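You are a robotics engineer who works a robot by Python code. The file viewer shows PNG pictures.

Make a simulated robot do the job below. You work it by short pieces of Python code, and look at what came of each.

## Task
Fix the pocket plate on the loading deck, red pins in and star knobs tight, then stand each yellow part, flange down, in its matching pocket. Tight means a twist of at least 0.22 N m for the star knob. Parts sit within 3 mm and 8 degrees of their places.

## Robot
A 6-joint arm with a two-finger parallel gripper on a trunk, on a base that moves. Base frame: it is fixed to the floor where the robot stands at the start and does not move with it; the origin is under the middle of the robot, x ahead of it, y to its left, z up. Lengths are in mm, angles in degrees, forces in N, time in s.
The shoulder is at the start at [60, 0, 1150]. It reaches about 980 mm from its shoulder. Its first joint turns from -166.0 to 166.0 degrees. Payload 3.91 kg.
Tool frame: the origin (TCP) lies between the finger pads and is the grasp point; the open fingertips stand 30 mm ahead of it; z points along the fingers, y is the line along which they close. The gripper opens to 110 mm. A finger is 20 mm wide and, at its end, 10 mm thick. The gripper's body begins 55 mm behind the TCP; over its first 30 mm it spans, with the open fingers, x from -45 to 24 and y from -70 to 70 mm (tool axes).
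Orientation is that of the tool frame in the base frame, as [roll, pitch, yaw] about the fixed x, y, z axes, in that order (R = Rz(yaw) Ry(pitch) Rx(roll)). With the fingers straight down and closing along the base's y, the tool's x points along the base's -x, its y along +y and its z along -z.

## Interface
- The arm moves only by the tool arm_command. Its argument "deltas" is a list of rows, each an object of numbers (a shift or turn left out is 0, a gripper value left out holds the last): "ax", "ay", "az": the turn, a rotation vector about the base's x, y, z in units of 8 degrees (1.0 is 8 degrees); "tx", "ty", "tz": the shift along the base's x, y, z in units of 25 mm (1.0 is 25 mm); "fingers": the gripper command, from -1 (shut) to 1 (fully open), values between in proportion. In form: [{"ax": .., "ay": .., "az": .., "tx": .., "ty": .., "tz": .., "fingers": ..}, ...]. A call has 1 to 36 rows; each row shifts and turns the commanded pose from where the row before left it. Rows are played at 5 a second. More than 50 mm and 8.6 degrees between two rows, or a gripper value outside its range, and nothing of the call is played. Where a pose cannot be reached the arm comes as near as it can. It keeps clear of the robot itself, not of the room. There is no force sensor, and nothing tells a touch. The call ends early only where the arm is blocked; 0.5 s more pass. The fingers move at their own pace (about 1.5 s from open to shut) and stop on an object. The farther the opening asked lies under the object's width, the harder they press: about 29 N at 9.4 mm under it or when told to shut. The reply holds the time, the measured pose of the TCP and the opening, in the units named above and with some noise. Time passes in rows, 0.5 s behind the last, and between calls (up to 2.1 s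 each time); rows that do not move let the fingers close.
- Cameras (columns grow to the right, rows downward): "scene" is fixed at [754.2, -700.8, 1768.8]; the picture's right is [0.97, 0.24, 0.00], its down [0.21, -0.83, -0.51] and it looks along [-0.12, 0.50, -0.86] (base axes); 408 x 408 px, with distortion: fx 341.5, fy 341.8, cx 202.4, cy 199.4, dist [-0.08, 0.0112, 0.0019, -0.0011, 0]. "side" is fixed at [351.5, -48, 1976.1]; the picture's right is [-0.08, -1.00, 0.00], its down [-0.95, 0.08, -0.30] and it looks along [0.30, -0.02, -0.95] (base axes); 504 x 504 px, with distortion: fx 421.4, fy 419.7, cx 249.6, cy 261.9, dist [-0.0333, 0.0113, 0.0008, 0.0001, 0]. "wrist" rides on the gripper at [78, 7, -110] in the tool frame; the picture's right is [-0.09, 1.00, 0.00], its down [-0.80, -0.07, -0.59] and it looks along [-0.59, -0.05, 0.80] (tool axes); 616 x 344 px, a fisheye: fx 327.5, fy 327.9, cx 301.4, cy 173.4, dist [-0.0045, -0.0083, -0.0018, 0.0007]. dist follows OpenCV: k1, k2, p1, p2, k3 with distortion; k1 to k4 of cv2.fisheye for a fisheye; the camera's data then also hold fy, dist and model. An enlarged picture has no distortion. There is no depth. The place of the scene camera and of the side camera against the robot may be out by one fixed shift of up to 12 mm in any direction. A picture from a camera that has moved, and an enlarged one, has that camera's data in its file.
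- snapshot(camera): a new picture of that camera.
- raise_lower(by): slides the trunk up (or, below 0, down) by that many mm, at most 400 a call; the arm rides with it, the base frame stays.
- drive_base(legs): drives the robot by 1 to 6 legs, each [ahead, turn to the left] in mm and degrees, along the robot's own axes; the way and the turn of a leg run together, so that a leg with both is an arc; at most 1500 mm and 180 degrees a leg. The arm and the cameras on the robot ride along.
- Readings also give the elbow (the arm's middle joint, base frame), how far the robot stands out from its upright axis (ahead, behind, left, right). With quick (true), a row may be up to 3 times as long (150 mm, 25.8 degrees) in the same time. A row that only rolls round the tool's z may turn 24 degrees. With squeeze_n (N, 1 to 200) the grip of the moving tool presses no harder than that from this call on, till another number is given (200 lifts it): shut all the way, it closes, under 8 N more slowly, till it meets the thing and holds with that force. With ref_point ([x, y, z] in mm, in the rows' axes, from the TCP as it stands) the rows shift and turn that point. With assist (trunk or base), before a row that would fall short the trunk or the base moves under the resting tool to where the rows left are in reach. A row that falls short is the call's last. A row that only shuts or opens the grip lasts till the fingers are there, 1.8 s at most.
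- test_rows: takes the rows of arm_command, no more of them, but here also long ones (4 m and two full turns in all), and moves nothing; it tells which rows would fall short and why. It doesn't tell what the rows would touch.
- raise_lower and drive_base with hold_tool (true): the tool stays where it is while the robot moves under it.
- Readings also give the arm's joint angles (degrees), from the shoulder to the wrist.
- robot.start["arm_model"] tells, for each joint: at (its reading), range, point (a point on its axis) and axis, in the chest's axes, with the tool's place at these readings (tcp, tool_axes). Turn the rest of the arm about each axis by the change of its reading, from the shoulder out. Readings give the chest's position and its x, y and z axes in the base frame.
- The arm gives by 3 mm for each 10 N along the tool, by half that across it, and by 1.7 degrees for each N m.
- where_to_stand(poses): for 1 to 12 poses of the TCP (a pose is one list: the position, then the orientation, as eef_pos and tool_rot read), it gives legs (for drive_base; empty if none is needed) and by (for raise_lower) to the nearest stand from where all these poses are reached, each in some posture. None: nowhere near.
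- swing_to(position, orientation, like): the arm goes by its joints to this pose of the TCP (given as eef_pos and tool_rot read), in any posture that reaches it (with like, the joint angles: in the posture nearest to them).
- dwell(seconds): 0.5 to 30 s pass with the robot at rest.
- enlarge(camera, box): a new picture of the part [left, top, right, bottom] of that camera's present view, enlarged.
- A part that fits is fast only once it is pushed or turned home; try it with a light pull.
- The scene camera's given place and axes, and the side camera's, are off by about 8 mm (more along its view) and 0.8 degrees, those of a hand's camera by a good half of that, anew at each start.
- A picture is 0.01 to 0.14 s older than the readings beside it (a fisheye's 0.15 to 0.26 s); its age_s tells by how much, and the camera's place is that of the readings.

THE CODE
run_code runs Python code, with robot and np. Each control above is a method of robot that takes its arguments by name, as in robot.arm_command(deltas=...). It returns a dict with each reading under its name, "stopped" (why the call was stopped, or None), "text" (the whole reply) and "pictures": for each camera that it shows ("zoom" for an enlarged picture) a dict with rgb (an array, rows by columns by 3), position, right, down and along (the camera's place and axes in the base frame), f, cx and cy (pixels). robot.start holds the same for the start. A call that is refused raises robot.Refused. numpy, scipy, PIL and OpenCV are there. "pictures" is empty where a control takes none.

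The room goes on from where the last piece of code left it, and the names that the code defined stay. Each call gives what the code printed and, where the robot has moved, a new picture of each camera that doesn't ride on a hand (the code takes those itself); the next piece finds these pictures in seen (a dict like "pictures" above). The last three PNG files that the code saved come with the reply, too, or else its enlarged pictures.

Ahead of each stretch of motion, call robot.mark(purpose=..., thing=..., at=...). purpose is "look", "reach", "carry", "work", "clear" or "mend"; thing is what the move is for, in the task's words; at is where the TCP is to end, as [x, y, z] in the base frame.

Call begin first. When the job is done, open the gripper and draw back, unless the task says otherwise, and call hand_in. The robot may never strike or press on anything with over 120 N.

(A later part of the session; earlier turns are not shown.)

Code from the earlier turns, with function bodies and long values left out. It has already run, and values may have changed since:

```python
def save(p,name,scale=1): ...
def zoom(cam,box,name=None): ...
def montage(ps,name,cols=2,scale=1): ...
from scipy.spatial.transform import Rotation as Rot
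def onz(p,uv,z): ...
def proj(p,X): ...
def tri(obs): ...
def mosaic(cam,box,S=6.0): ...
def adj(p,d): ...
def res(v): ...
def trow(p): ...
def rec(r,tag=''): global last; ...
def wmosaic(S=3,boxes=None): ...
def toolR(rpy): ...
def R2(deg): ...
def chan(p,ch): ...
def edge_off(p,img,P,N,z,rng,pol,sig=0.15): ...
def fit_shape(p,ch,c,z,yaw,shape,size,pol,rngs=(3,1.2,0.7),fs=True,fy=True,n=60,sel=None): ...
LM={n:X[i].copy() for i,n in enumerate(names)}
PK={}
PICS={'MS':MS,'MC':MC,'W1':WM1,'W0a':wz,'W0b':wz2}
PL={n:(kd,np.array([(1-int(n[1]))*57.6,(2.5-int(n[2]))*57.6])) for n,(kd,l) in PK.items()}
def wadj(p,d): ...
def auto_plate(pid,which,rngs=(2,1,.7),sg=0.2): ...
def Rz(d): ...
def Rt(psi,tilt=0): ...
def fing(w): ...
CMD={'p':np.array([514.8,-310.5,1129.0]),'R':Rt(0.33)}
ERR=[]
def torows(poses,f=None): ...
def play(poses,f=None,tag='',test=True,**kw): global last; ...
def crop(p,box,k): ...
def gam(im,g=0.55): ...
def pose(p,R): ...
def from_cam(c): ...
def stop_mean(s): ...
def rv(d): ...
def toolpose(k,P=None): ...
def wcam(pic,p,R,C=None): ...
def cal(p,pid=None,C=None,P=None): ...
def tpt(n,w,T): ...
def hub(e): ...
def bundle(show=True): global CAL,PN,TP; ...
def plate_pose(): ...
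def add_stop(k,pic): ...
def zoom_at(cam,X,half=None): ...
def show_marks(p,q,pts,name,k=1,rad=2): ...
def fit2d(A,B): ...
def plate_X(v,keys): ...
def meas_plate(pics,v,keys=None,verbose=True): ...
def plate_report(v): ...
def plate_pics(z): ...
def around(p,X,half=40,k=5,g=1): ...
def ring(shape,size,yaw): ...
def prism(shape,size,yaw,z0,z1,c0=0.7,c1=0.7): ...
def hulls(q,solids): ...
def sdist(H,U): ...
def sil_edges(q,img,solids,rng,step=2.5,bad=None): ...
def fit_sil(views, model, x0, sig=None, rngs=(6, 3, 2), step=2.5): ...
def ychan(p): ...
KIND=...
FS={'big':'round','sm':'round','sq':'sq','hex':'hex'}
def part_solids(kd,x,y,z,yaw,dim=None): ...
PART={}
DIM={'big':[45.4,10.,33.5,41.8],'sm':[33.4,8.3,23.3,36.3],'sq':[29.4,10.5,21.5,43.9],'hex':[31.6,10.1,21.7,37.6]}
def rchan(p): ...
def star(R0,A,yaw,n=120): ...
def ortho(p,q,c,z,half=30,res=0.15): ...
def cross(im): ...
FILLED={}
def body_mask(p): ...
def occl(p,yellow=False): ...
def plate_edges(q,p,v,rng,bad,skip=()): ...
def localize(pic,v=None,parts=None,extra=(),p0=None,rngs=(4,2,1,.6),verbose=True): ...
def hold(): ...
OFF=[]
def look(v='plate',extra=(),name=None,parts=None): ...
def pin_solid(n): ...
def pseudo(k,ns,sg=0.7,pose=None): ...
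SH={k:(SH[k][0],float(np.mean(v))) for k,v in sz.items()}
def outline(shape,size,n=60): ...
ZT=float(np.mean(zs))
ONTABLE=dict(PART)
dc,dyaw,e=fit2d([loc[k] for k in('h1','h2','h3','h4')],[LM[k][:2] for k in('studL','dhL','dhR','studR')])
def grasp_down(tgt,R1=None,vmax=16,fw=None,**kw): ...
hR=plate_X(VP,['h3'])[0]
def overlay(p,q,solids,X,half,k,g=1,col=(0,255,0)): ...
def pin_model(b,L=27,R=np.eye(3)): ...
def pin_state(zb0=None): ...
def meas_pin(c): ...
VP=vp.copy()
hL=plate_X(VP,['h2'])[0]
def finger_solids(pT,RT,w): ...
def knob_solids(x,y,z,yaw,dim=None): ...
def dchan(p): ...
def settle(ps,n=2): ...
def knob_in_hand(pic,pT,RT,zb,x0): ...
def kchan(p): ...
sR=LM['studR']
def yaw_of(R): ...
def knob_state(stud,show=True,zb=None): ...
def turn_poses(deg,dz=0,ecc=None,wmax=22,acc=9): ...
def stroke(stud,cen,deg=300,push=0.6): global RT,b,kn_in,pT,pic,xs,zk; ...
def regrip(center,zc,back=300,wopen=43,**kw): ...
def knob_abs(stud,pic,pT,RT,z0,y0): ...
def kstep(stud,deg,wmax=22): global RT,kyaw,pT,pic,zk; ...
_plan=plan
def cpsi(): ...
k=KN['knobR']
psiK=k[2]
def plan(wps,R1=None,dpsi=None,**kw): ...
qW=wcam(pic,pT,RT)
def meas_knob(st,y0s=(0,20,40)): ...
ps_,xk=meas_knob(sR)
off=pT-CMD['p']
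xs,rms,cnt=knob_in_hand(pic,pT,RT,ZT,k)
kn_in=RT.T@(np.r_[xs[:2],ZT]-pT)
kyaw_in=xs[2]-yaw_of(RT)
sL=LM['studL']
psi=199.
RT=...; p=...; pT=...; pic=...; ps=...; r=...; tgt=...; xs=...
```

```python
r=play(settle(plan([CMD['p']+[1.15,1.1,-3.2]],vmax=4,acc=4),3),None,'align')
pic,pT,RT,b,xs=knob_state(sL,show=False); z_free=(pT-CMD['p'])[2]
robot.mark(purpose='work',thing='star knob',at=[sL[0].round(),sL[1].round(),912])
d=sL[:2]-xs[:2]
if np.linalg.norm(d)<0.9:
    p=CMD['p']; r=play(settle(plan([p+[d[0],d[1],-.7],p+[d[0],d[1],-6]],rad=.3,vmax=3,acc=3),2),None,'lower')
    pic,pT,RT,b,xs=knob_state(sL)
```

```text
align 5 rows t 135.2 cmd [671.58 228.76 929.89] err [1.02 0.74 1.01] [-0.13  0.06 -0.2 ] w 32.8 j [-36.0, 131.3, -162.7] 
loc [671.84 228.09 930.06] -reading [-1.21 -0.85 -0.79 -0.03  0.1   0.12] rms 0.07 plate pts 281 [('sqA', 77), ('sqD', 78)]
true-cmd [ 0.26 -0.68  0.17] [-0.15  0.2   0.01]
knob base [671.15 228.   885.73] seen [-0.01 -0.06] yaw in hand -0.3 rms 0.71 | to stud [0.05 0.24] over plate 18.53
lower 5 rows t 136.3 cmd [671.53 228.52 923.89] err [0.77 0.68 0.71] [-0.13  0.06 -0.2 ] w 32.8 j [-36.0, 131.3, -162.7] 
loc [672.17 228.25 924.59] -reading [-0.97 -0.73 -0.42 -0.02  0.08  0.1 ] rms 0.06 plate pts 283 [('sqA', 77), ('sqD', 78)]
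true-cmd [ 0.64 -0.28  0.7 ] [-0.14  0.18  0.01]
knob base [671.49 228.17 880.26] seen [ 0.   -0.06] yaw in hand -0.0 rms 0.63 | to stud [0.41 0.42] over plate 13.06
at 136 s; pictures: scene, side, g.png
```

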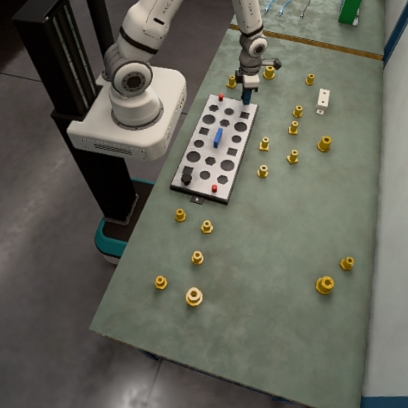

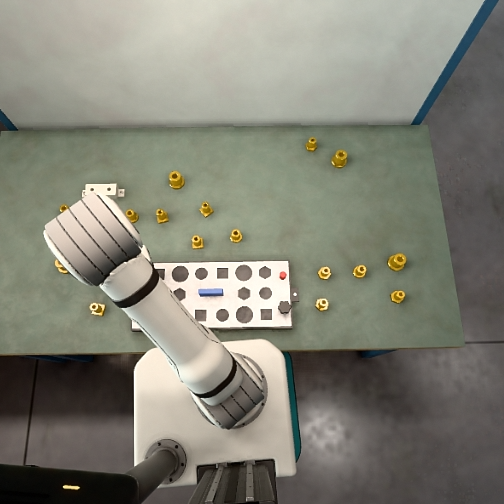

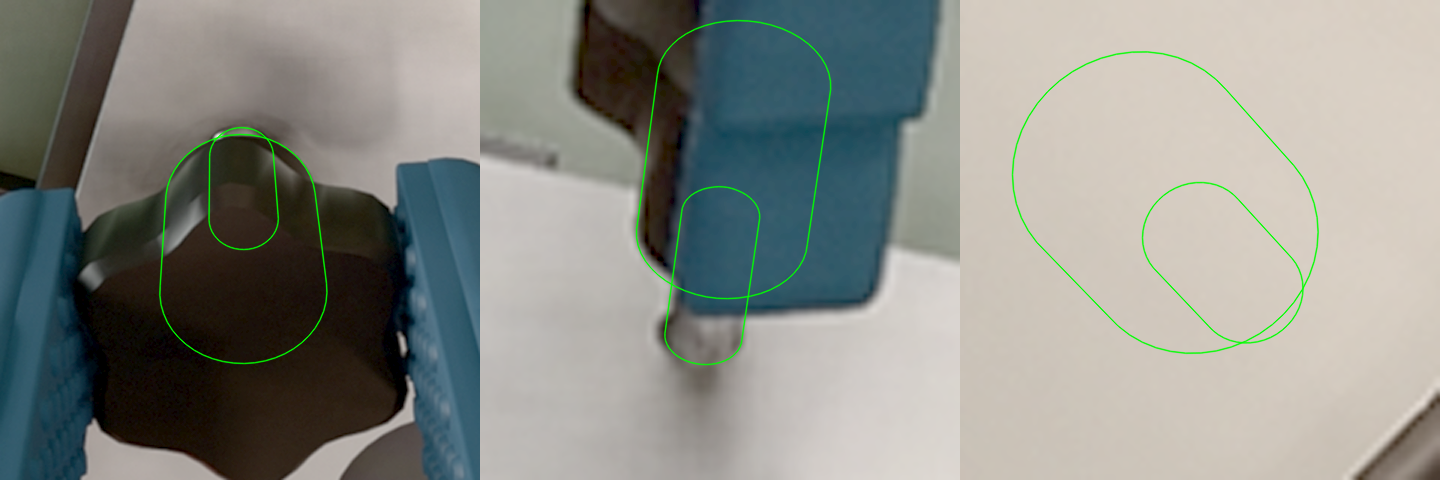

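```python
p=CMD['p']; r=play(settle(plan([p+[-.3,-.3,-9.8]],vmax=4,acc=3),1),None,'lower')
pic,pT,RT,b,xs=knob_state(sL,show=False); z0=pT[2]; print('give',(pT-CMD['p'])[2]-z_free)
if 4.3<b[2]-VP[2]<6:
    r=play(settle(turn_poses(-325,-0.9,kn_in),3),None,'turn')
    pic,pT,RT,b,xs=knob_state(sL); print('sank',z0-pT[2])
```

```text
lower 4 rows t 137.2 cmd [671.23 228.22 914.09] err [2.27 0.38 2.91] [-0.13  0.06 -0.2 ] w 32.8 j [-36.0, 131.2, -162.7] 
loc [671.79 227.95 916.71] -reading [-1.76 -0.67 -0.71 -0.12  0.15  0.15] rms 0.07 plate pts 272 [('sqA', 77), ('sqD', 78)]
true-cmd [ 0.56 -0.27  2.62] [-0.17  0.24  0.  ]
knob base [671.07 227.85 872.38] seen [ 0.09 -0.02] yaw in hand -0.1 rms 0.64 | to stud [0.07 0.13] over plate 5.18
give 2.448278536757357
turn 20 rows t 141.3 cmd [671.15 228.54 913.19] err [0.95 1.96 2.31] [0.06 0.08 0.1 ] w 32.8 j [-36.1, 131.3, 162.4] 
loc [671.64 226.83 915.73] -reading [-0.83 -3.11 -0.2   0.08  0.08  0.11] rms 0.2 plate pts 118 [('sqA', 68), ('sqB', 52), ('sqC', 41), ('sqD', 79), ('smL3', 58)]
true-cmd [ 0.49 -1.7   2.54] [0.09 0.15 0.24]
knob base [671.07 226.62 871.4 ] seen [ 0.11 -0.05] yaw in hand 0.3 rms 0.48 | to stud [ 0.09 -1.12] over plate 4.2
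sank 0.9730317734357641
at 141 s; pictures: scene, side, g.png
```

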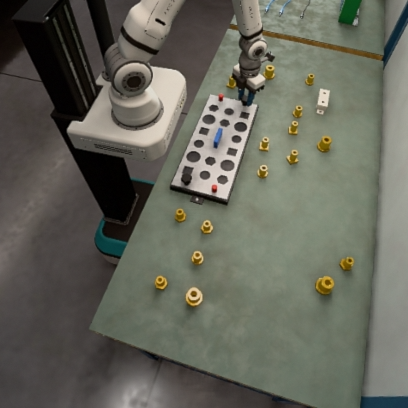

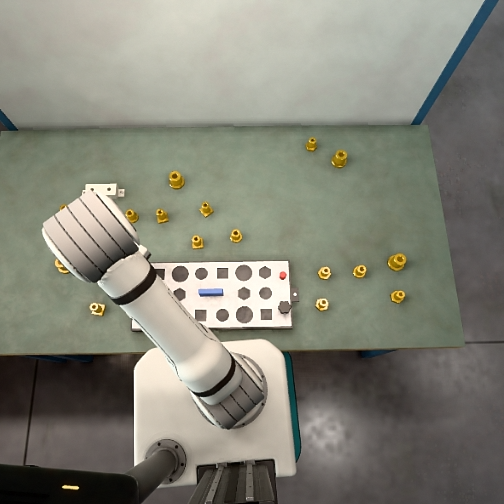

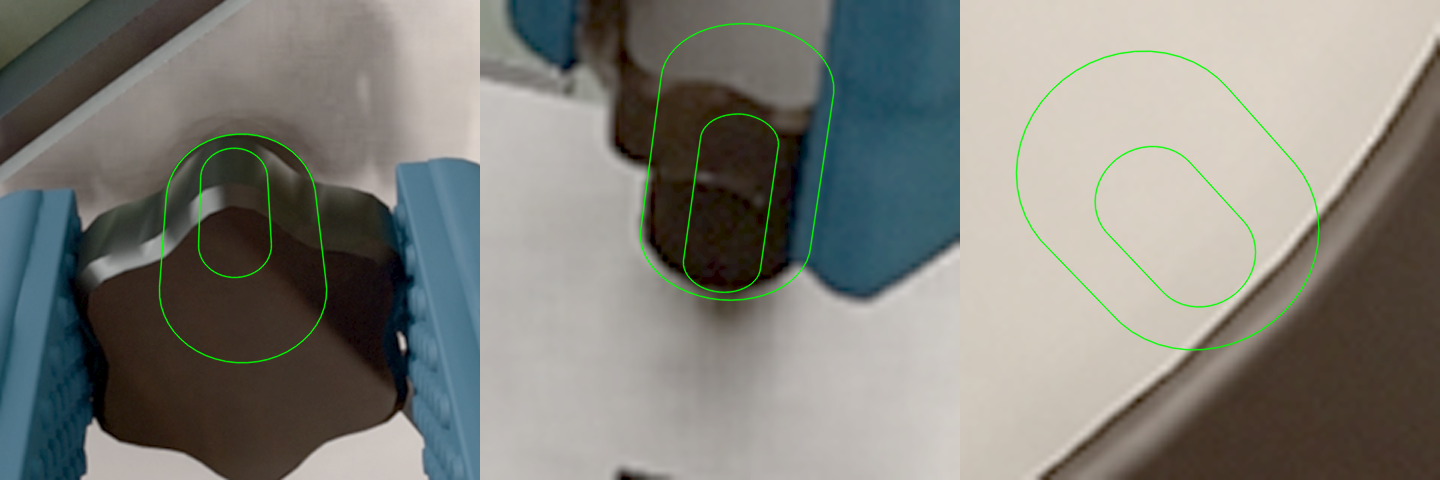

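```python
cen=np.array([670.7,228.1]); zk=872.3-325/360*1.25; kyaw=0.
for i in range(3):
    r=regrip(cen,zk+44.3-0.3)
    ps=turn_poses(-300,-1.25*300/360); r=play(settle(ps,1),None,'turn'); zk-=1.25*300/360
    if abs(ERR[-1][5])>0.9 or r['grip_width']>33.2: break
r=regrip(cen,zk+44.3-0.3)
zk_=zk; tw0,sl=kstep(sL,0); zk=zk_; print(zk-VP[2])
save(zoom('wrist',[260,80,360,180]),'g.png')
```

```text
regrip 19 rows t 146.1 cmd [670.7  228.1  915.17] err [1.3  0.4  1.33] [-0.2   0.02  0.2 ] w 32.8 j [-36.2, 131.3, -137.1] 
turn 17 rows t 149.7 cmd [670.7  228.1  914.13] err [0.2  1.   1.37] [-0.06 -0.08  0.  ] w 32.8 j [-36.2, 131.4, 163.4] 
regrip 18 rows t 154.5 cmd [670.7  228.1  914.13] err [-0.4   0.6  -0.03] [-0.38  0.24  0.3 ] w 32.4 j [-36.2, 131.1, -137.3] 
turn 17 rows t 158.1 cmd [670.7  228.1  913.09] err [0.8  1.4  0.91] [-0.26 -0.18 -0.1 ] w 32.4 j [-36.2, 131.4, 163.8] 
regrip 18 rows t 162.9 cmd [670.7  228.1  913.09] err [1.2  1.5  1.21] [-0.2   0.02  0.1 ] w 32.4 j [-36.1, 131.3, -137.3] 
turn 17 rows t 166.5 cmd [670.7  228.1  912.05] err [0.6  0.4  1.15] [-0.12 -0.16  0.2 ] w 32.4 j [-36.2, 131.4, 163.0] 
regrip 18 rows t 171.1 cmd [670.7  228.1  912.05] err [0.9  0.1  0.95] [-0.07  0.31  0.3 ] w 32.4 j [-36.1, 131.1, -137.8] 
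loc [671.28 227.92 911.4 ] -reading [-1.74  0.01 -0.49 -0.14 -0.03  0.16] rms 0.04 plate pts 337 [('bigL1', 45)]
true-cmd [ 0.58 -0.18 -0.65] [-0.28  0.28  0.51]
   TWIST 0.51 knob yaw in hand -3.7 slip -3.7 z 0.37 rms 0.78
0.8455145232456971
at 171 s; pictures: scene, side, g.png
```

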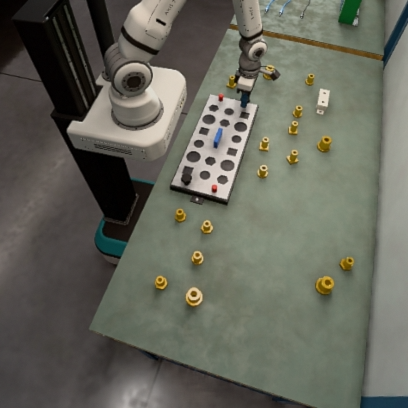

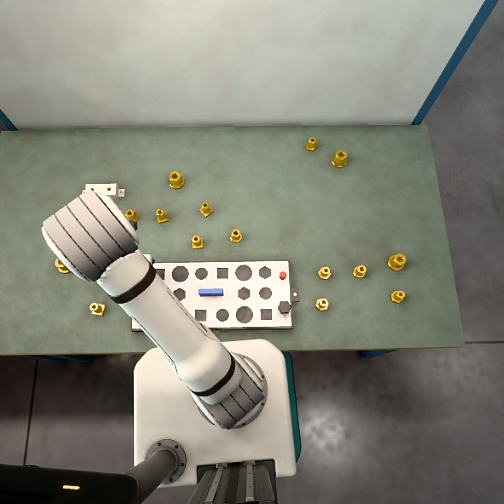

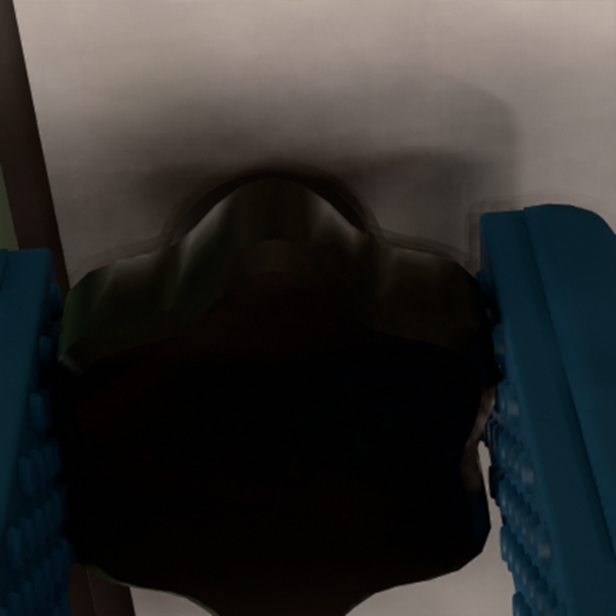

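```python
tw0,sl=kstep(sL,200)
if sl<3:
    for i in range(4):
        tw,sl=kstep(sL,25,wmax=8)
        if sl>5: break
print(last['joint angles'])
save(zoom('wrist',[260,80,360,180]),'g.png')
```

```text
turn 14 rows t 174.0 cmd [670.7  228.1  911.35] err [-1.1   1.6   0.55] [ 0.   -0.22  0.3 ] w 32.4 j [-36.1, 131.5, 62.2] 
loc [671.25 227.99 910.67] -reading [ 1.05 -1.35 -0.83  0.08 -0.02  0.23] rms 0.05 plate pts 375 [('bigL1', 52), ('smL1', 62)]
true-cmd [ 0.55 -0.11 -0.68] [ 0.13 -0.3   0.54]
   TWIST 0.54 knob yaw in hand -4.0 slip -0.3 z -0.15 rms 1.24
turn 7 rows t 175.5 cmd [670.7  228.1  911.27] err [-1.    1.7   0.53] [-0.03 -0.28  0.5 ] w 32.4 j [-36.2, 131.5, 87.4] 
loc [671.2  228.1  910.75] -reading [ 1.21 -1.33 -1.25  0.02 -0.1   0.22] rms 0.03 plate pts 329 []
true-cmd [ 0.5   0.   -0.51] [-0.01 -0.36  0.76]
   TWIST 0.76 knob yaw in hand -3.4 slip 0.6 z -0.36 rms 0.63
turn 7 rows t 177.0 cmd [670.7  228.1  911.18] err [-0.7   1.5   0.52] [-0.32  0.02  0.4 ] w 31.9 j [-36.2, 131.3, 113.0] 
loc [671.48 227.68 910.68] -reading [ 0.7  -2.31 -0.25  0.03 -0.09  0.09] rms 0.05 plate pts 192 [('smL2', 70), ('bigL2', 76)]
true-cmd [ 0.78 -0.42 -0.5 ] [-0.3  -0.11  0.53]
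   TWIST 0.53 knob yaw in hand 9.9 slip 13.3 z -0.38 rms 0.9
[-36.2, 33.4, 0.0, 131.3, -1.0, 15.5, 113.0]
at 177 s; pictures: scene, side, g.png
```

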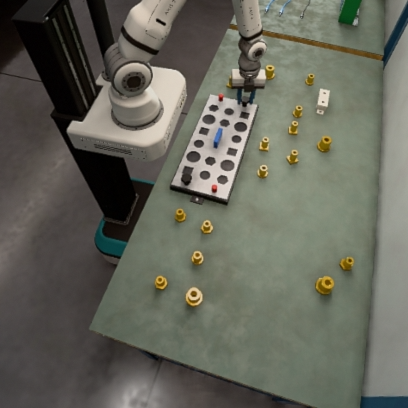

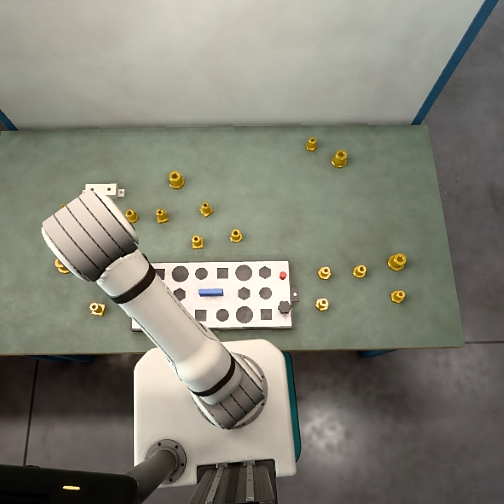

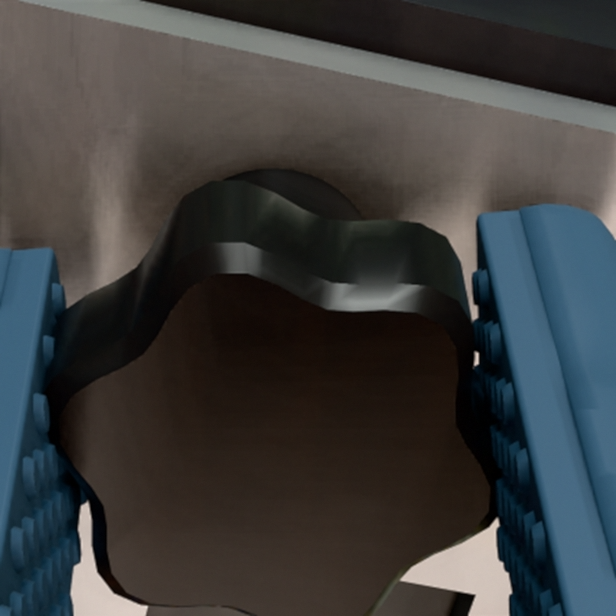

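```python
tw,sl=kstep(sL,7,wmax=3)
```

```text
turn 6 rows t 178.3 cmd [670.7  228.1  911.15] err [-0.7   1.4   0.55] [ 0.01 -0.1   1.3 ] w 31.7 j [-36.1, 131.5, 118.5] 
loc [669.01 225.   910.09] -reading [-1.97 -4.48 -1.3   1.02 -0.63  0.55] rms 0.23 plate pts 158 [('smL2', 69), ('sqB', 59), ('bigL2', 90)]
true-cmd [-1.69 -3.1  -1.07] [ 1.02 -0.76  1.85]
   TWIST 1.85 knob yaw in hand 15.7 slip 5.7 z 1.86 rms 1.13
at 178 s; pictures: scene, side, 862_zoom.png, 863_zoom.png, 864_zoom.png
```

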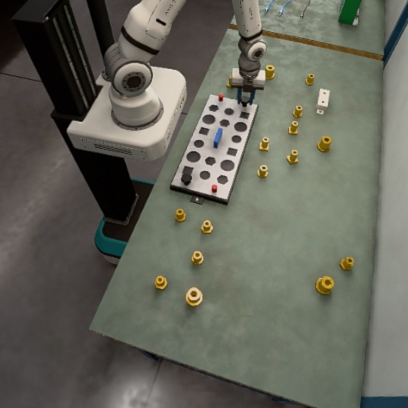

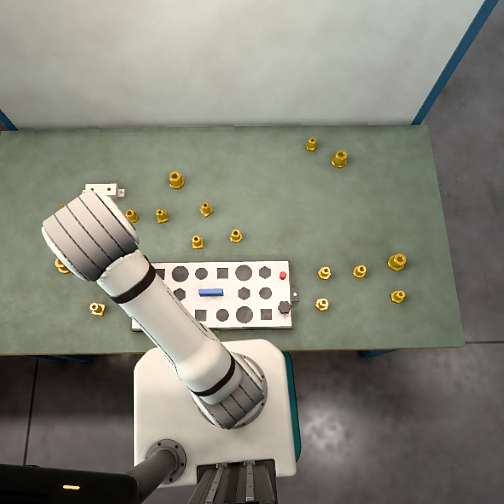

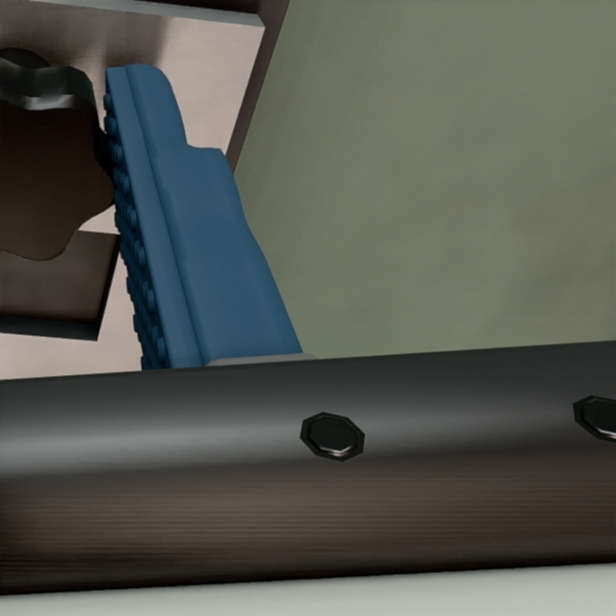

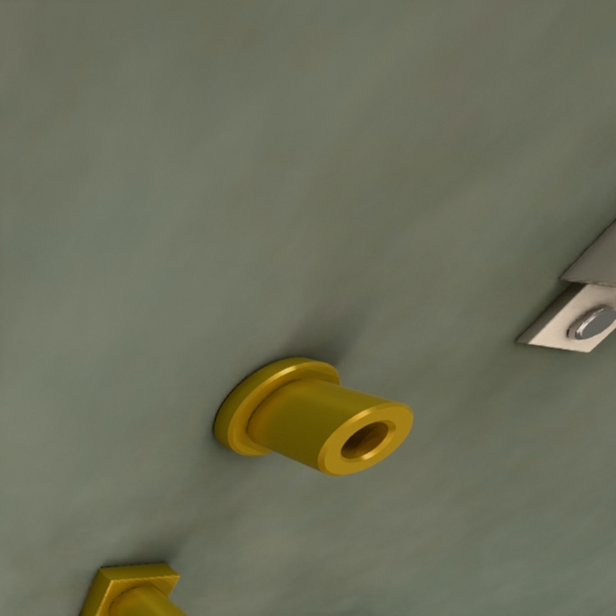

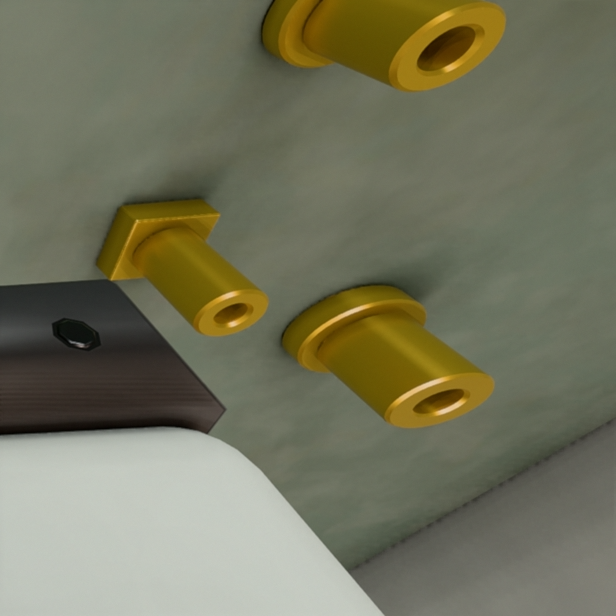

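```python
p=CMD['p']; robot.mark(purpose='clear',thing='star knob',at=[p[0].round(),p[1].round(),955])
e0=ERR[-1][5]; r=play([hold(),hold()],{0:fing(44)},'open'); print('spring back',e0-ERR[-1][5])
_plate_edges=plate_edges
def plate_edges(q,p,v,rng,bad,skip=()):
    o=_plate_edges(q,p,v,rng,bad,skip)
    if o is None: return None
    uv,P,N,ks=o; keep=~((ks=='o')&(((q['position'][:2]-P)*(-N)).sum(1)>0))
    return (uv[keep],P[keep],N[keep],ks[keep]) if keep.sum()>5 else None
Zp=plate_pics(867)+[zoom_at('side',[*dc,867]),zoom_at('scene',[*dc,867])]; vp=meas_plate(Zp,VP,verbose=False); plate_report(vp); print(VP); VP=vp.copy(); VP[3:5]=0
for pc_ in (pic,):
    p_,R_=localize(pc_,VP,p0=CMD['p']+[.6,-.3,-.5],rngs=(2,1,.6)); print(np.degrees(Rot.from_matrix(R_@CMD['R'].T).as_rotvec()))
pic,pT,RT=look()
POCK={k:plate_X(VP,[k])[0] for k in PK}; ZD=float(LM['dhL'][2]); print(ZD)
for k in POCK: print(k,PL[k][0],POCK[k][:2],np.hypot(POCK[k][0]-360,POCK[k][1]).round())
```

```text
open 2 rows t 179.4 cmd [670.7  228.1  911.15] err [1.7  1.7  1.55] [-0.19 -0.12  0.2 ] w 43.8 j [-36.1, 131.4, 119.4] 
spring back 1.0998253909147253
plate [614.57  39.05 867.2    0.01   0.04  -3.37]
studL hole-target [-0.34  0.24] z 867.19
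dhL hole-target [-0.55 -0.09] z 867.25
dhR hole-target [ 0.08 -0.08] z 867.15
studR hole-target [-0.17 -0.15] z 867.21
[614.56  39.05 867.2    0.     0.    -3.39]
loc [671.34 227.47 910.74] -reading [ 0.37 -2.01 -0.66  0.01 -0.07  0.1 ] rms 0.06 plate pts 138 [('smL2', 69), ('sqB', 59), ('bigL2', 89)]
[ 0.02 -0.19  1.39]
loc [671.59 227.65 911.35] -reading [-1.11 -1.49 -0.92  0.13 -0.04  0.06] rms 0.05 plate pts 129 [('smL2', 69), ('sqB', 61), ('bigL2', 90)]
true-cmd [ 0.89 -0.45  0.19] [-0.02 -0.18  0.41]
860.9778686729018
k00 sq [680.96 180.34] 368.0
k01 big [677.56 122.47] 340.0
k02 sm [674.15  64.59] 321.0
k03 sq [670.75   6.71] 311.0
k04 big [667.34 -51.17] 312.0
k05 hex [ 663.94 -109.05] 323.0
k10 sm [623.08 183.75] 321.0
k11 hex [619.68 125.87] 289.0
k14 hex [609.47 -47.77] 254.0
k15 sm [ 606.06 -105.65] 268.0
k20 hex [565.2  187.15] 278.0
k21 big [561.8  129.27] 240.0
k22 sq [558.39  71.39] 211.0
k23 sm [554.99  13.51] 195.0
k24 big [551.59 -44.37] 197.0
k25 sq [ 548.18 -102.25] 214.0
at 179 s; pictures: scene, side, 880_zoom.png, 881_zoom.png, 882_zoom.png
```

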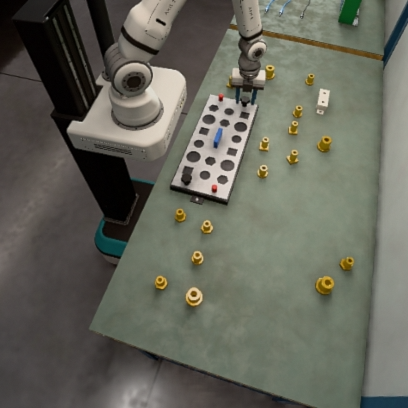

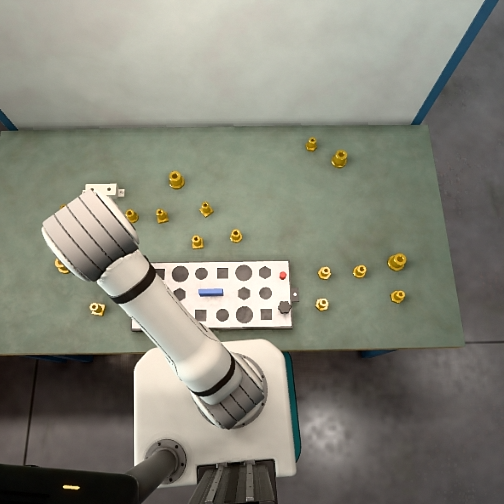

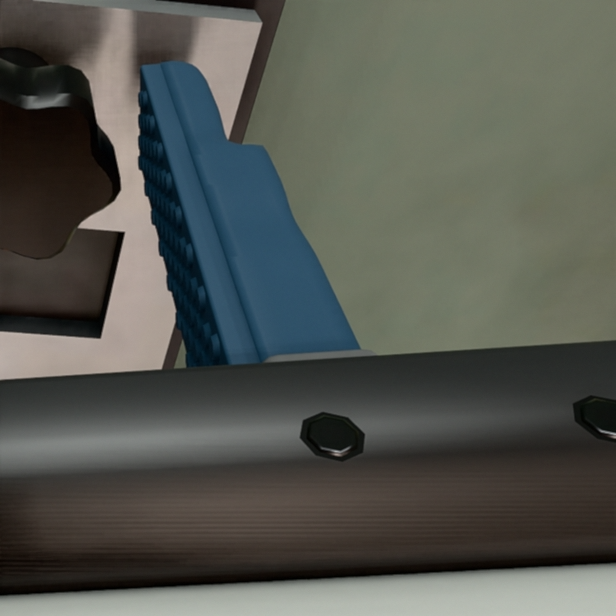

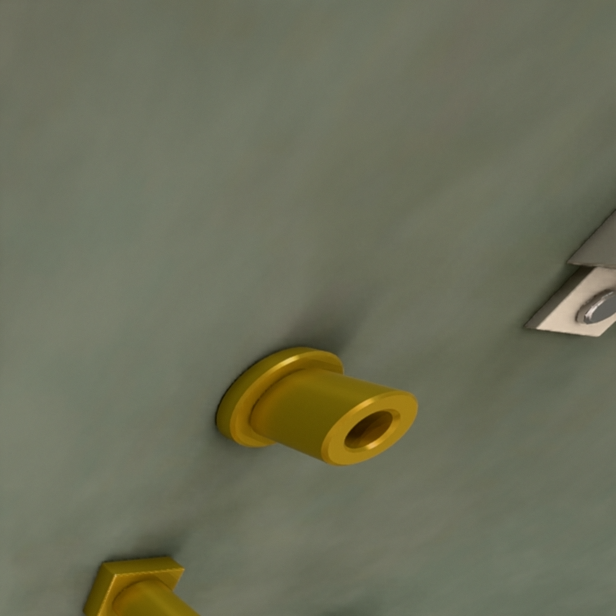

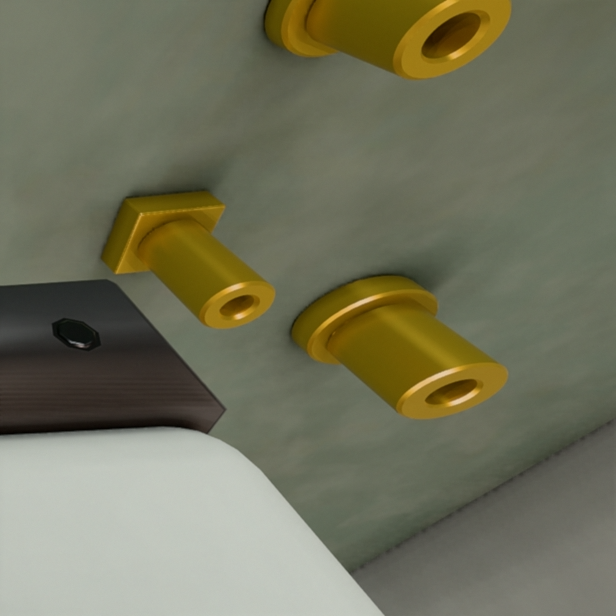

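```python
NAME={'sm':'yellow part (small round flange)','big':'yellow part (large round flange)','sq':'yellow part (square flange)','hex':'yellow part (hexagon flange)'}
GOFF=np.array([0.9,-0.3,0.0]); HELD={}
def wrap(a,m=360): return (a+m/2)%m-m/2
def fit_part(pic,pT,RT,kd,x0,z,free_z=False,rngs=(16,8,4,3)):
    qW=wcam(pic,pT,RT); v=[(qW,ychan2(pic),occl(pic))]
    if free_z: return fit_sil(v,lambda v_:part_solids(kd,v_[0],v_[1],v_[3],v_[2]),[*x0,z],sig=[9,9,30,9],rngs=(4,3))
    return fit_sil(v,lambda v_:part_solids(kd,v_[0],v_[1],z,v_[2]),x0,sig=[9,9,30],rngs=rngs)
def ychan2(p):
    if '_y2' not in p: I=p['rgb'].astype(np.float32); p['_y2']=(I[...,0]-I[...,2])/(I[...,0]+I[...,2]+25)*160
    return p['_y2']
def pick(n,psi,zc=952):
    global pic,pT,RT
    kd=KIND[n]; x,y,yw=ONTABLE[n]; F,hf,D,Hh=DIM[kd]; p=CMD['p']; tgt=np.array([x,y,ZT+hf+34.5])-GOFF
    robot.mark(purpose='reach',thing=NAME[kd],at=[round(x),round(y),round(tgt[2])])
    ps=plan([[p[0],p[1],zc+14],[tgt[0],tgt[1],zc+4],tgt],dpsi=wrap(psi-cpsi()),rad=26,rot=(30,-35),vend=(12,8))
    i0=next(i for i,(q,_) in enumerate(ps) if q[2]>942)
    r=play(ps+[ps[-1]]*2,{i0:fing(D+16),len(ps)+1:-1},'pick '+n)
    others={k:v for k,v in ONTABLE.items() if k!=n}
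    pic=wmosaic(); pT,RT=localize(pic,VP,parts=others,extra=placed_extra(pic),p0=CMD['p']+GOFF)
    xs,rms,cnt=fit_part(pic,pT,RT,kd,[x,y,yw],ZT); xz,rz_,_=fit_part(pic,pT,RT,kd,xs,ZT,True)
    HELD.update(n=n,kd=kd,t=RT.T@(np.r_[xs[:2],ZT]-pT),yaw=xs[2]-yaw_of(RT)); OFF.append((CMD['p'].copy(),CMD['R'].copy(),pT-CMD['p'],np.zeros(3),0))
    print('true-cmd',pT-CMD['p'],'part moved',xs-[x,y,yw],'rms',round(rms,2),cnt,'free z',(xz[3]-ZT).round(2),'in hand',HELD['t'],round(HELD['yaw'],1))
    assert abs(r['grip_width']-D)<2.5,'grip width'
    ONTABLE.pop(n)
    return overlay(pic,wcam(pic,pT,RT),part_solids(kd,xs[0],xs[1],ZT,xs[2]),np.r_[xs[:2],ZT+20],180,1,.7)
def placed_extra(pic,rmax=220):
    out=[]; q=cal(pic)
    for k,(kd,v) in FILLED.items():
        u=proj(q,[[v[0],v[1],880]])[0]
        if np.hypot(*(v[:2]-pic['eef'][:2]))<rmax and 0<u[0]<1848 and 0<u[1]<650: out.append((k,part_solids(kd,v[0],v[1],ZD,v[2]),ychan(pic)))
    return out
im=pick('smL1',-78); montage([im],'g.png',1)
```

```text
pick smL1 16 rows t 183.3 cmd [896.71 450.21 882.62] err [0.49 1.49 0.18] [-0.13 -0.34  0.5 ] w 22.8 j [-39.8, 60.9, 117.8] 
loc [897.15 449.33 881.59] -reading [-0.24 -1.31 -1.73  0.01  0.03  0.  ] rms 0.06 plate pts None [('bigL1', 70)]
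true-cmd [ 0.44 -0.88 -1.02] part moved [-0.6   0.12  0.  ] rms 1.26 [171] free z 1.01 in hand [ 0.83 -0.17 42.33] 77.5
at 183 s; pictures: scene, side, g.png
```

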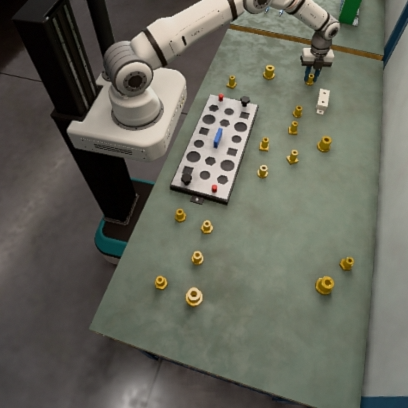

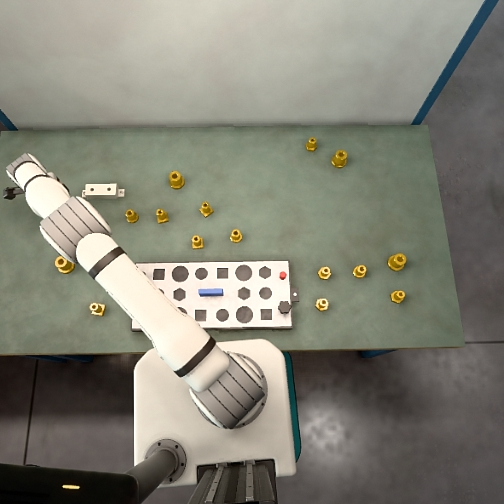

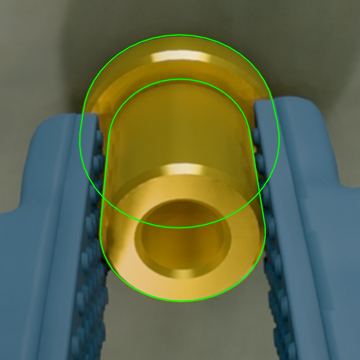

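```python
POFF=np.array([0.6,-0.5,0.2])
def pocket_solid(k):
    sh,sz=SH[PL[k][0]]; rg=ring(sh,sz,VP[5]); return np.c_[rg,np.full(len(rg),VP[2])]+[POCK[k][0],POCK[k][1],0]
def held_state(k,show=True):
    global pic,pT,RT
    kd=HELD['kd']; pic=wmosaic(); pT,RT=localize(pic,VP,extra=placed_extra(pic),p0=CMD['p']+POFF,rngs=(3,2,1,.6)); b=pT+RT@HELD['t']
    xs,rms,cnt=fit_part(pic,pT,RT,kd,[b[0],b[1],yaw_of(RT)+HELD['yaw']],b[2],rngs=(8,4,3))
    e=xs[:2]-POCK[k][:2]; ey=0. if FS[kd]=='round' else wrap(xs[2]-VP[5],90 if kd=='sq' else 60); h=b[2]-VP[2]; off=pT-CMD['p']
    OFF.append((CMD['p'].copy(),CMD['R'].copy(),off,np.zeros(3),0))
    print('  off',off,'shift in hand',xs[:2]-b[:2],'rms',round(rms,2),'| ERR',e,round(ey,2),'height',round(h,2))
    S=part_solids(kd,xs[0],xs[1],b[2],xs[2]); im=None
    if show:
        zc=zoom_at('scene',b); im=np.hstack([overlay(pic,wcam(pic,pT,RT),S[:1]+[pocket_solid(k)],b+[0,0,8],180,1,.7),overlay(zc,cal(zc),S[:1]+[pocket_solid(k)],b+[0,0,5],60,3,.7)])
    return dict(e=e,ey=ey,h=h,off=off,slip=np.linalg.norm(xs[:2]-b[:2]),xs=xs,im=im)
def carry(k,psi,h=5.,zb=921):
    kd=HELD['kd']; t=HELD['t']; p=CMD['p']
    if FS[kd]!='round':
        m=90 if kd=='sq' else 60; psi=psi-wrap(psi+HELD['yaw']-VP[5],m)-0.3
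    tgt=np.array([POCK[k][0],POCK[k][1],VP[2]+h])-Rt(psi)@t-POFF; zc=zb+t[2]
    robot.mark(purpose='carry',thing=NAME[kd],at=[round(POCK[k][0]),round(POCK[k][1]),round(ZD+t[2])])
    ps=plan([[p[0],p[1],zc+4],[tgt[0],tgt[1],zc+8],tgt],dpsi=wrap(psi-cpsi()),rad=24,rot=(30,-25),vend=(8,6))
    play(settle(ps,3),None,'carry '+k)
    return held_state(k)
st=carry('k10',-3.4); montage([st['im']],'g.png',1)
```

```text
carry k10 19 rows t 187.2 cmd [623.32 184.37 914.33] err [1.18 2.63 0.27] [-0.01 -0.1   0.3 ] w 22.8 j [-34.9, 142.1, 38.3] 
loc [624.85 185.21 913.23] -reading [ 0.92 -0.68 -0.48  0.11 -0.06  0.02] rms 0.06 plate pts 472 [('bigL1', 91), ('sqA', 77)]
  off [ 1.53  0.84 -1.1 ] shift in hand [0.03 0.05] rms 0.77 | ERR [1.11 1.49] 0.0 height 3.7
at 187 s; pictures: scene, side, g.png
```

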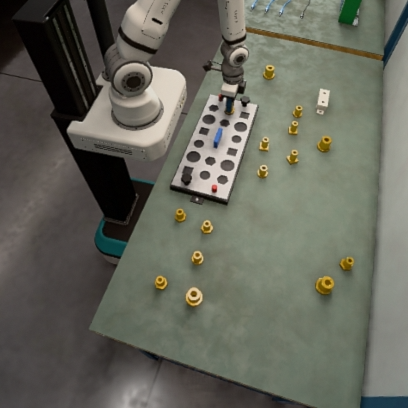

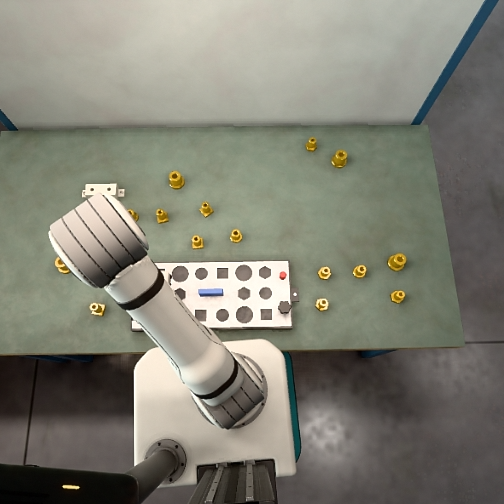

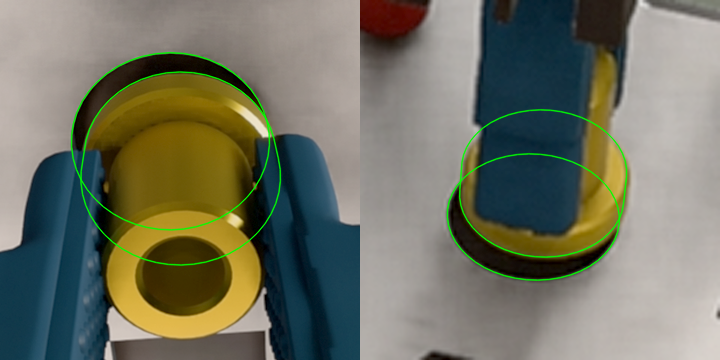

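```python
def rot_about_part(dyaw):
    t=HELD['t']; R=Rz(dyaw)@CMD['R']; return CMD['R']@t-R@t,R
def seat(k,st):
    ims=[st['im']]; tol=lambda s:np.linalg.norm(s['e'])+abs(s['ey'])*0.2
    for it in range(3):
        if tol(st)<0.65: break
        d,R=rot_about_part(-st['ey'] if abs(st['ey'])>.3 else 0); dz=-max(0,st['h']-1.5)
        play(settle(plan([CMD['p']+d+np.r_[-st['e'],dz]],R,vmax=4,acc=4),2),None,'align'); st=held_state(k)
        if tol(st)<0.9: break
    ims.append(st['im']); assert tol(st)<0.9,'not aligned'
    d,R=rot_about_part(-st['ey'] if abs(st['ey'])>.3 else 0); p=CMD['p']+d; e=-st['e']*(0.8 if np.linalg.norm(st['e'])>.25 else 0); dz=-(st['h']+VP[2]-ZD)-0.4
    play(settle(plan([p+np.r_[e,-max(st['h']-.6,.3)],p+np.r_[e,dz]],R,rad=.4,vmax=4,acc=3,rot=(0,.3)),2),None,'seat'); st=held_state(k); ims.append(st['im'])
    return st,ims
def seated(st): return st['h']<-5.0 and st['slip']<0.7 and np.linalg.norm(st['e'])<1.5
st,ims=seat('k10',st); print(seated(st)); montage(ims[1:],'g.png',2)
```

```text
align 3 rows t 187.9 cmd [622.21 182.88 912.13] err [ 0.19  0.22 -1.03] [-0.01 -0.1   0.3 ] w 22.8 j [-34.7, 142.4, 38.1] 
loc [623.74 182.82 910.57] -reading [ 0.93 -0.14 -0.52  0.09 -0.02 -0.01] rms 0.06 plate pts 442 [('bigL1', 86), ('sqA', 77)]
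  off [ 1.54 -0.05 -1.56] shift in hand [ 0.05 -0.01] rms 0.49 | ERR [ 0.02 -0.94] 0.0 height 1.03
align 3 rows t 188.6 cmd [622.18 183.82 912.13] err [ 1.32  0.48 -0.93] [-0.01 -0.1   0.3 ] w 22.8 j [-34.8, 142.3, 38.3] 
loc [623.41 183.9  911.1 ] -reading [ 0.25 -0.25 -0.74  0.09 -0.02 -0.04] rms 0.06 plate pts 439 [('bigL1', 89), ('sqA', 76)]
  off [ 1.23  0.09 -1.03] shift in hand [0.05 0.02] rms 0.58 | ERR [-0.32  0.14] 0.0 height 1.57
seat 5 rows t 189.7 cmd [622.44 183.7  903.94] err [ 1.16  1.   -0.04] [-0.01 -0.1   0.3 ] w 22.8 j [-34.8, 142.2, 38.5] 
loc [623.57 183.17 903.54] -reading [ 0.21 -0.69 -0.51  0.17 -0.01 -0.02] rms 0.06 plate pts 414 [('bigL1', 78), ('sqA', 77)]
  off [ 1.13 -0.54 -0.41] shift in hand [ 0.14 -0.02] rms 0.53 | ERR [-0.08 -0.58] 0.0 height -6.0
True
at 190 s; pictures: scene, side, g.png
```

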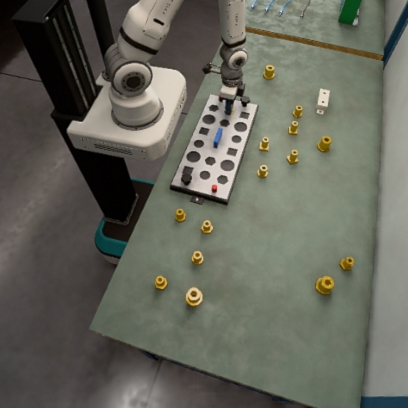

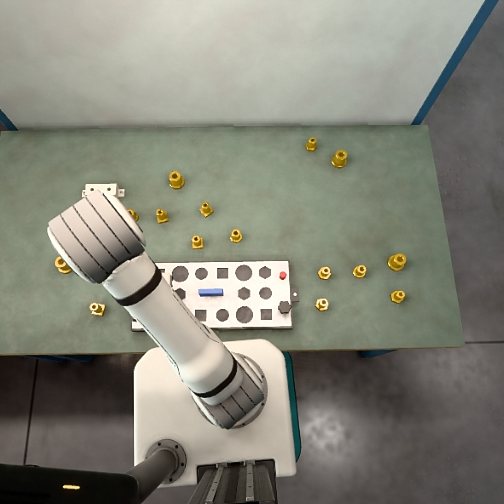

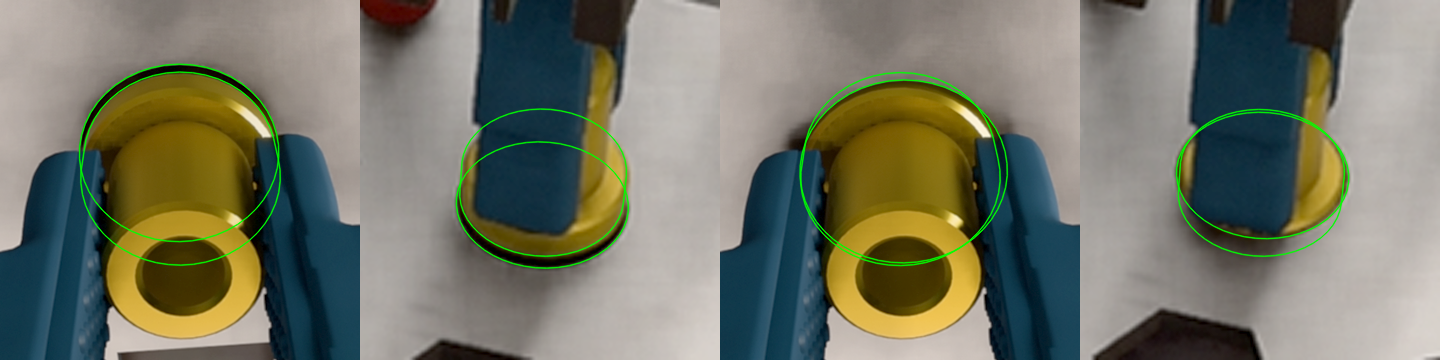

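```python
def release(k,st):
    kd=HELD['kd']; p=CMD['p']; robot.mark(purpose='clear',thing=NAME[kd],at=[round(p[0]),round(p[1]),960])
    play([hold()],{0:fing(DIM[kd][2]+9)},'open'); FILLED[k]=(kd,np.array([POCK[k][0]+st['e'][0]*.7,POCK[k][1]+st['e'][1]*.7,VP[5]+st['ey']])); HELD.clear()
def psi_for(n,psi_p):
    kd=KIND[n]
    return psi_p if FS[kd]=='round' else psi_p-wrap(VP[5]-ONTABLE[n][2],90 if kd=='sq' else 60)
SHOW=[]
def cycle(n,k,psi_p=-3.4,psi_g=None):
    global st,KCUR,POFF
    assert PL[k][0]==KIND[n] and k not in FILLED
    if HELD:
        assert seated(st); release(KCUR,st)
    KCUR=k; im=pick(n,psi_for(n,psi_p) if psi_g is None else psi_g)
    st=carry(k,psi_p); POFF=0.6*POFF+0.4*st['off']
    assert st['slip']<0.8 and np.linalg.norm(st['e'])<4.5 and abs(st['ey'])<4,'check the hover'
    st,ims=seat(k,st); SHOW.append(np.hstack([im,ims[1][:,:360],ims[2]])); print('SEATED' if seated(st) else 'NOT SEATED',n,k)
    assert seated(st)
def show(): montage(SHOW[-4:],'g.png',1,0.7); SHOW.clear()
KCUR='k10'; POFF=np.array([1.2,0.,-0.7]); GOFF=np.array([0.8,-0.4,-0.6])
try: cycle('bigL2','k01')
finally:
    if SHOW: show()
```

```text
open 1 rows t 190.7 cmd [622.44 183.7  903.94] err [ 1.46  1.1  -0.54] [-0.01 -0.1   0.3 ] w 32.9 j [-34.7, 142.2, 38.2] 
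pick bigL2 17 rows t 194.8 cmd [972.04 128.94 884.84] err [1.76 3.06 0.86] [0.  0.  0.3] w 33.3 j [-11.7, 82.8, 15.1] 
loc [973.23 130.68 884.87] -reading [ 0. -0.  0.  0.  0.  0.] rms 0.0 plate pts None []
true-cmd [1.19 1.74 0.03] part moved [0.48 1.87 0.  ] rms 1.56 [271] free z 0.8 in hand [-0.02 -0.33 45.6 ] 3.1
carry k01 17 rows t 198.3 cmd [676.36 122.79 918.5 ] err [0.64 1.41 0.9 ] [0.  0.  0.3] w 33.3 j [-21.1, 139.2, 24.4] 
loc [677.33 123.74 918.64] -reading [ 0.54 -0.16 -0.82  0.11 -0.15  0.02] rms 0.03 plate pts 398 [('k10', 35)]
  off [0.98 0.95 0.14] shift in hand [-0.28  0.4 ] rms 2.27 | ERR [-0.34  1.45] 0.0 height 5.84
align 4 rows t 199.2 cmd [676.7  121.34 914.17] err [ 2.6  -0.04 -0.37] [0.  0.  0.3] w 33.3 j [-20.7, 139.1, 23.9] 
loc [679.1  121.29 913.02] -reading [ 0.21  0.57 -0.55  0.12 -0.07 -0.01] rms 0.03 plate pts 382 [('k10', 33)]
  off [ 2.4  -0.05 -1.14] shift in hand [-0.27  0.35] rms 2.93 | ERR [ 1.41 -1.04] 0.0 height 0.22
align 3 rows t 199.9 cmd [675.29 122.38 914.17] err [2.11 2.32 0.13] [0.  0.  0.3] w 33.3 j [-21.1, 139.3, 24.3] 
loc [677.87 122.6  913.37] -reading [ 0.95 -1.68 -1.09  0.1  -0.1   0.06] rms 0.04 plate pts 374 [('k10', 35)]
  off [ 2.58  0.23 -0.8 ] shift in hand [-0.27  0.4 ] rms 2.97 | ERR [0.2  0.31] 0.0 height 0.56
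seat 5 rows t 201.0 cmd [675.13 122.13 906.98] err [1.67 0.97 0.52] [-0.01 -0.1   0.3 ] w 33.3 j [-21.0, 139.3, 24.5] 
loc [677.01 122.86 907.03] -reading [ 0.38 -0.06 -0.21  0.03 -0.11  0.07] rms 0.04 plate pts 371 [('k10', 36)]
  off [1.88 0.73 0.05] shift in hand [0.42 0.02] rms 1.18 | ERR [0.1  0.19] 0.0 height -5.78
SEATED bigL2 k01
at 201 s; pictures: scene, side, g.png
```

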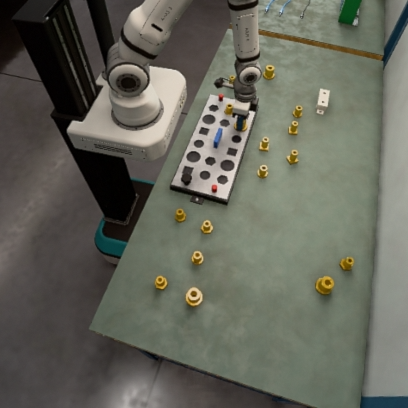

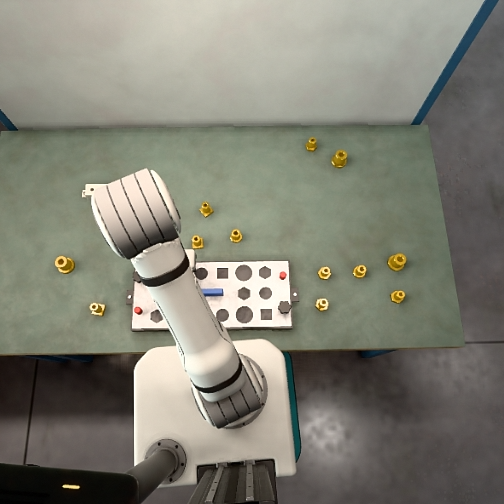

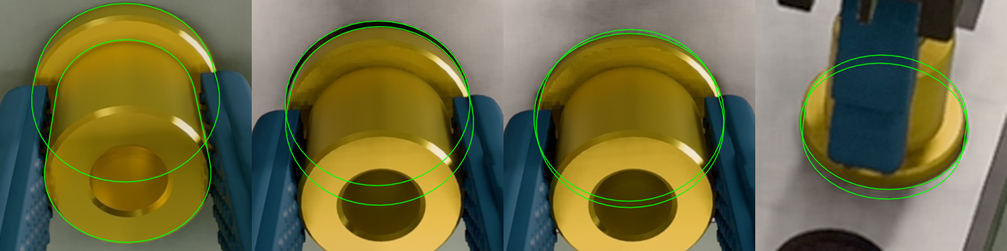

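```python
views={'big':[('W2','bigR2'),('W5','bigL2'),('W4','bigL2')],'sm':[('W1','smR'),('W4','smL3')],'sq':[('W4','sqC'),('W4','sqD'),('W5','sqB')],'hex':[('W2','hexA'),('W2','hexB'),('W2','hexD'),('W3','hexA'),('W1','hexB'),('W1','hexA')]}
for kd,vs in views.items():
    for pid,n in vs:
        P_=PICS[pid]; q=cal(P_,pid)
        xs,rms,cnt=fit_sil([(q,ychan2(P_),occl(P_))],lambda v:part_solids(kd,v[0],v[1],ZT,v[2],dim=v[3:]),list(PART[n])+DIM[kd],sig=[3,3,30,3,1,3,3],rngs=(6,4,3))
        print(kd,pid,n,xs[:3]-PART[n],xs[3:],round(rms,2))
    print('   now',np.array(DIM[kd]))
```

```text
big W2 bigR2 [ 0.48 -0.03 -0.  ] [46.41  8.71 33.85 41.29] 0.35
big W5 bigL2 [-0.19  0.44 -0.  ] [45.36 10.33 33.22 42.48] 0.29
big W4 bigL2 [ 0.63  0.14 -0.  ] [45.61  9.64 33.22 42.05] 0.16
   now [45.47 10.47 33.86 41.99]
sm W1 smR [ 0.64 -0.37  0.  ] [34.39  6.69 24.03 35.18] 0.26
sm W4 smL3 [-0.02 -0.1  -0.  ] [33.66  7.97 23.47 36.16] 0.36
   now [33.35  8.85 23.68 36.4 ]
sq W4 sqC [0.25 0.03 0.05] [29.52 10.31 21.35 44.08] 0.26
sq W4 sqD [-0.43 -0.61 -0.05] [29.06 11.13 21.25 44.39] 0.17
sq W5 sqB [ 0.03  0.   -0.01] [30.78 10.23 21.45 44.24] 0.34
   now [29.64 10.52 21.64 44.22]
hex W2 hexA [-0.12 -0.09 -0.76] [31.68  9.75 21.24 37.9 ] 0.24
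hex W2 hexB [-0.01 -0.07 -0.47] [31.36 10.24 21.19 38.08] 0.24
hex W2 hexD [-0.27 -0.25 -0.29] [31.27 10.47 21.27 38.35] 0.28
hex W3 hexA [ 0.19 -0.25 -0.5 ] [31.69 10.13 21.48 38.02] 0.26
hex W1 hexB [-0.07  0.01  1.4 ] [32.07 12.44 22.82 38.17] 0.28
hex W1 hexA [ 0.32 -0.1   0.22] [32.01 10.06 21.84 38.03] 0.24
   now [31.76 10.33 21.91 37.92]
at 201 s; pictures: none, as the robot has not moved
```

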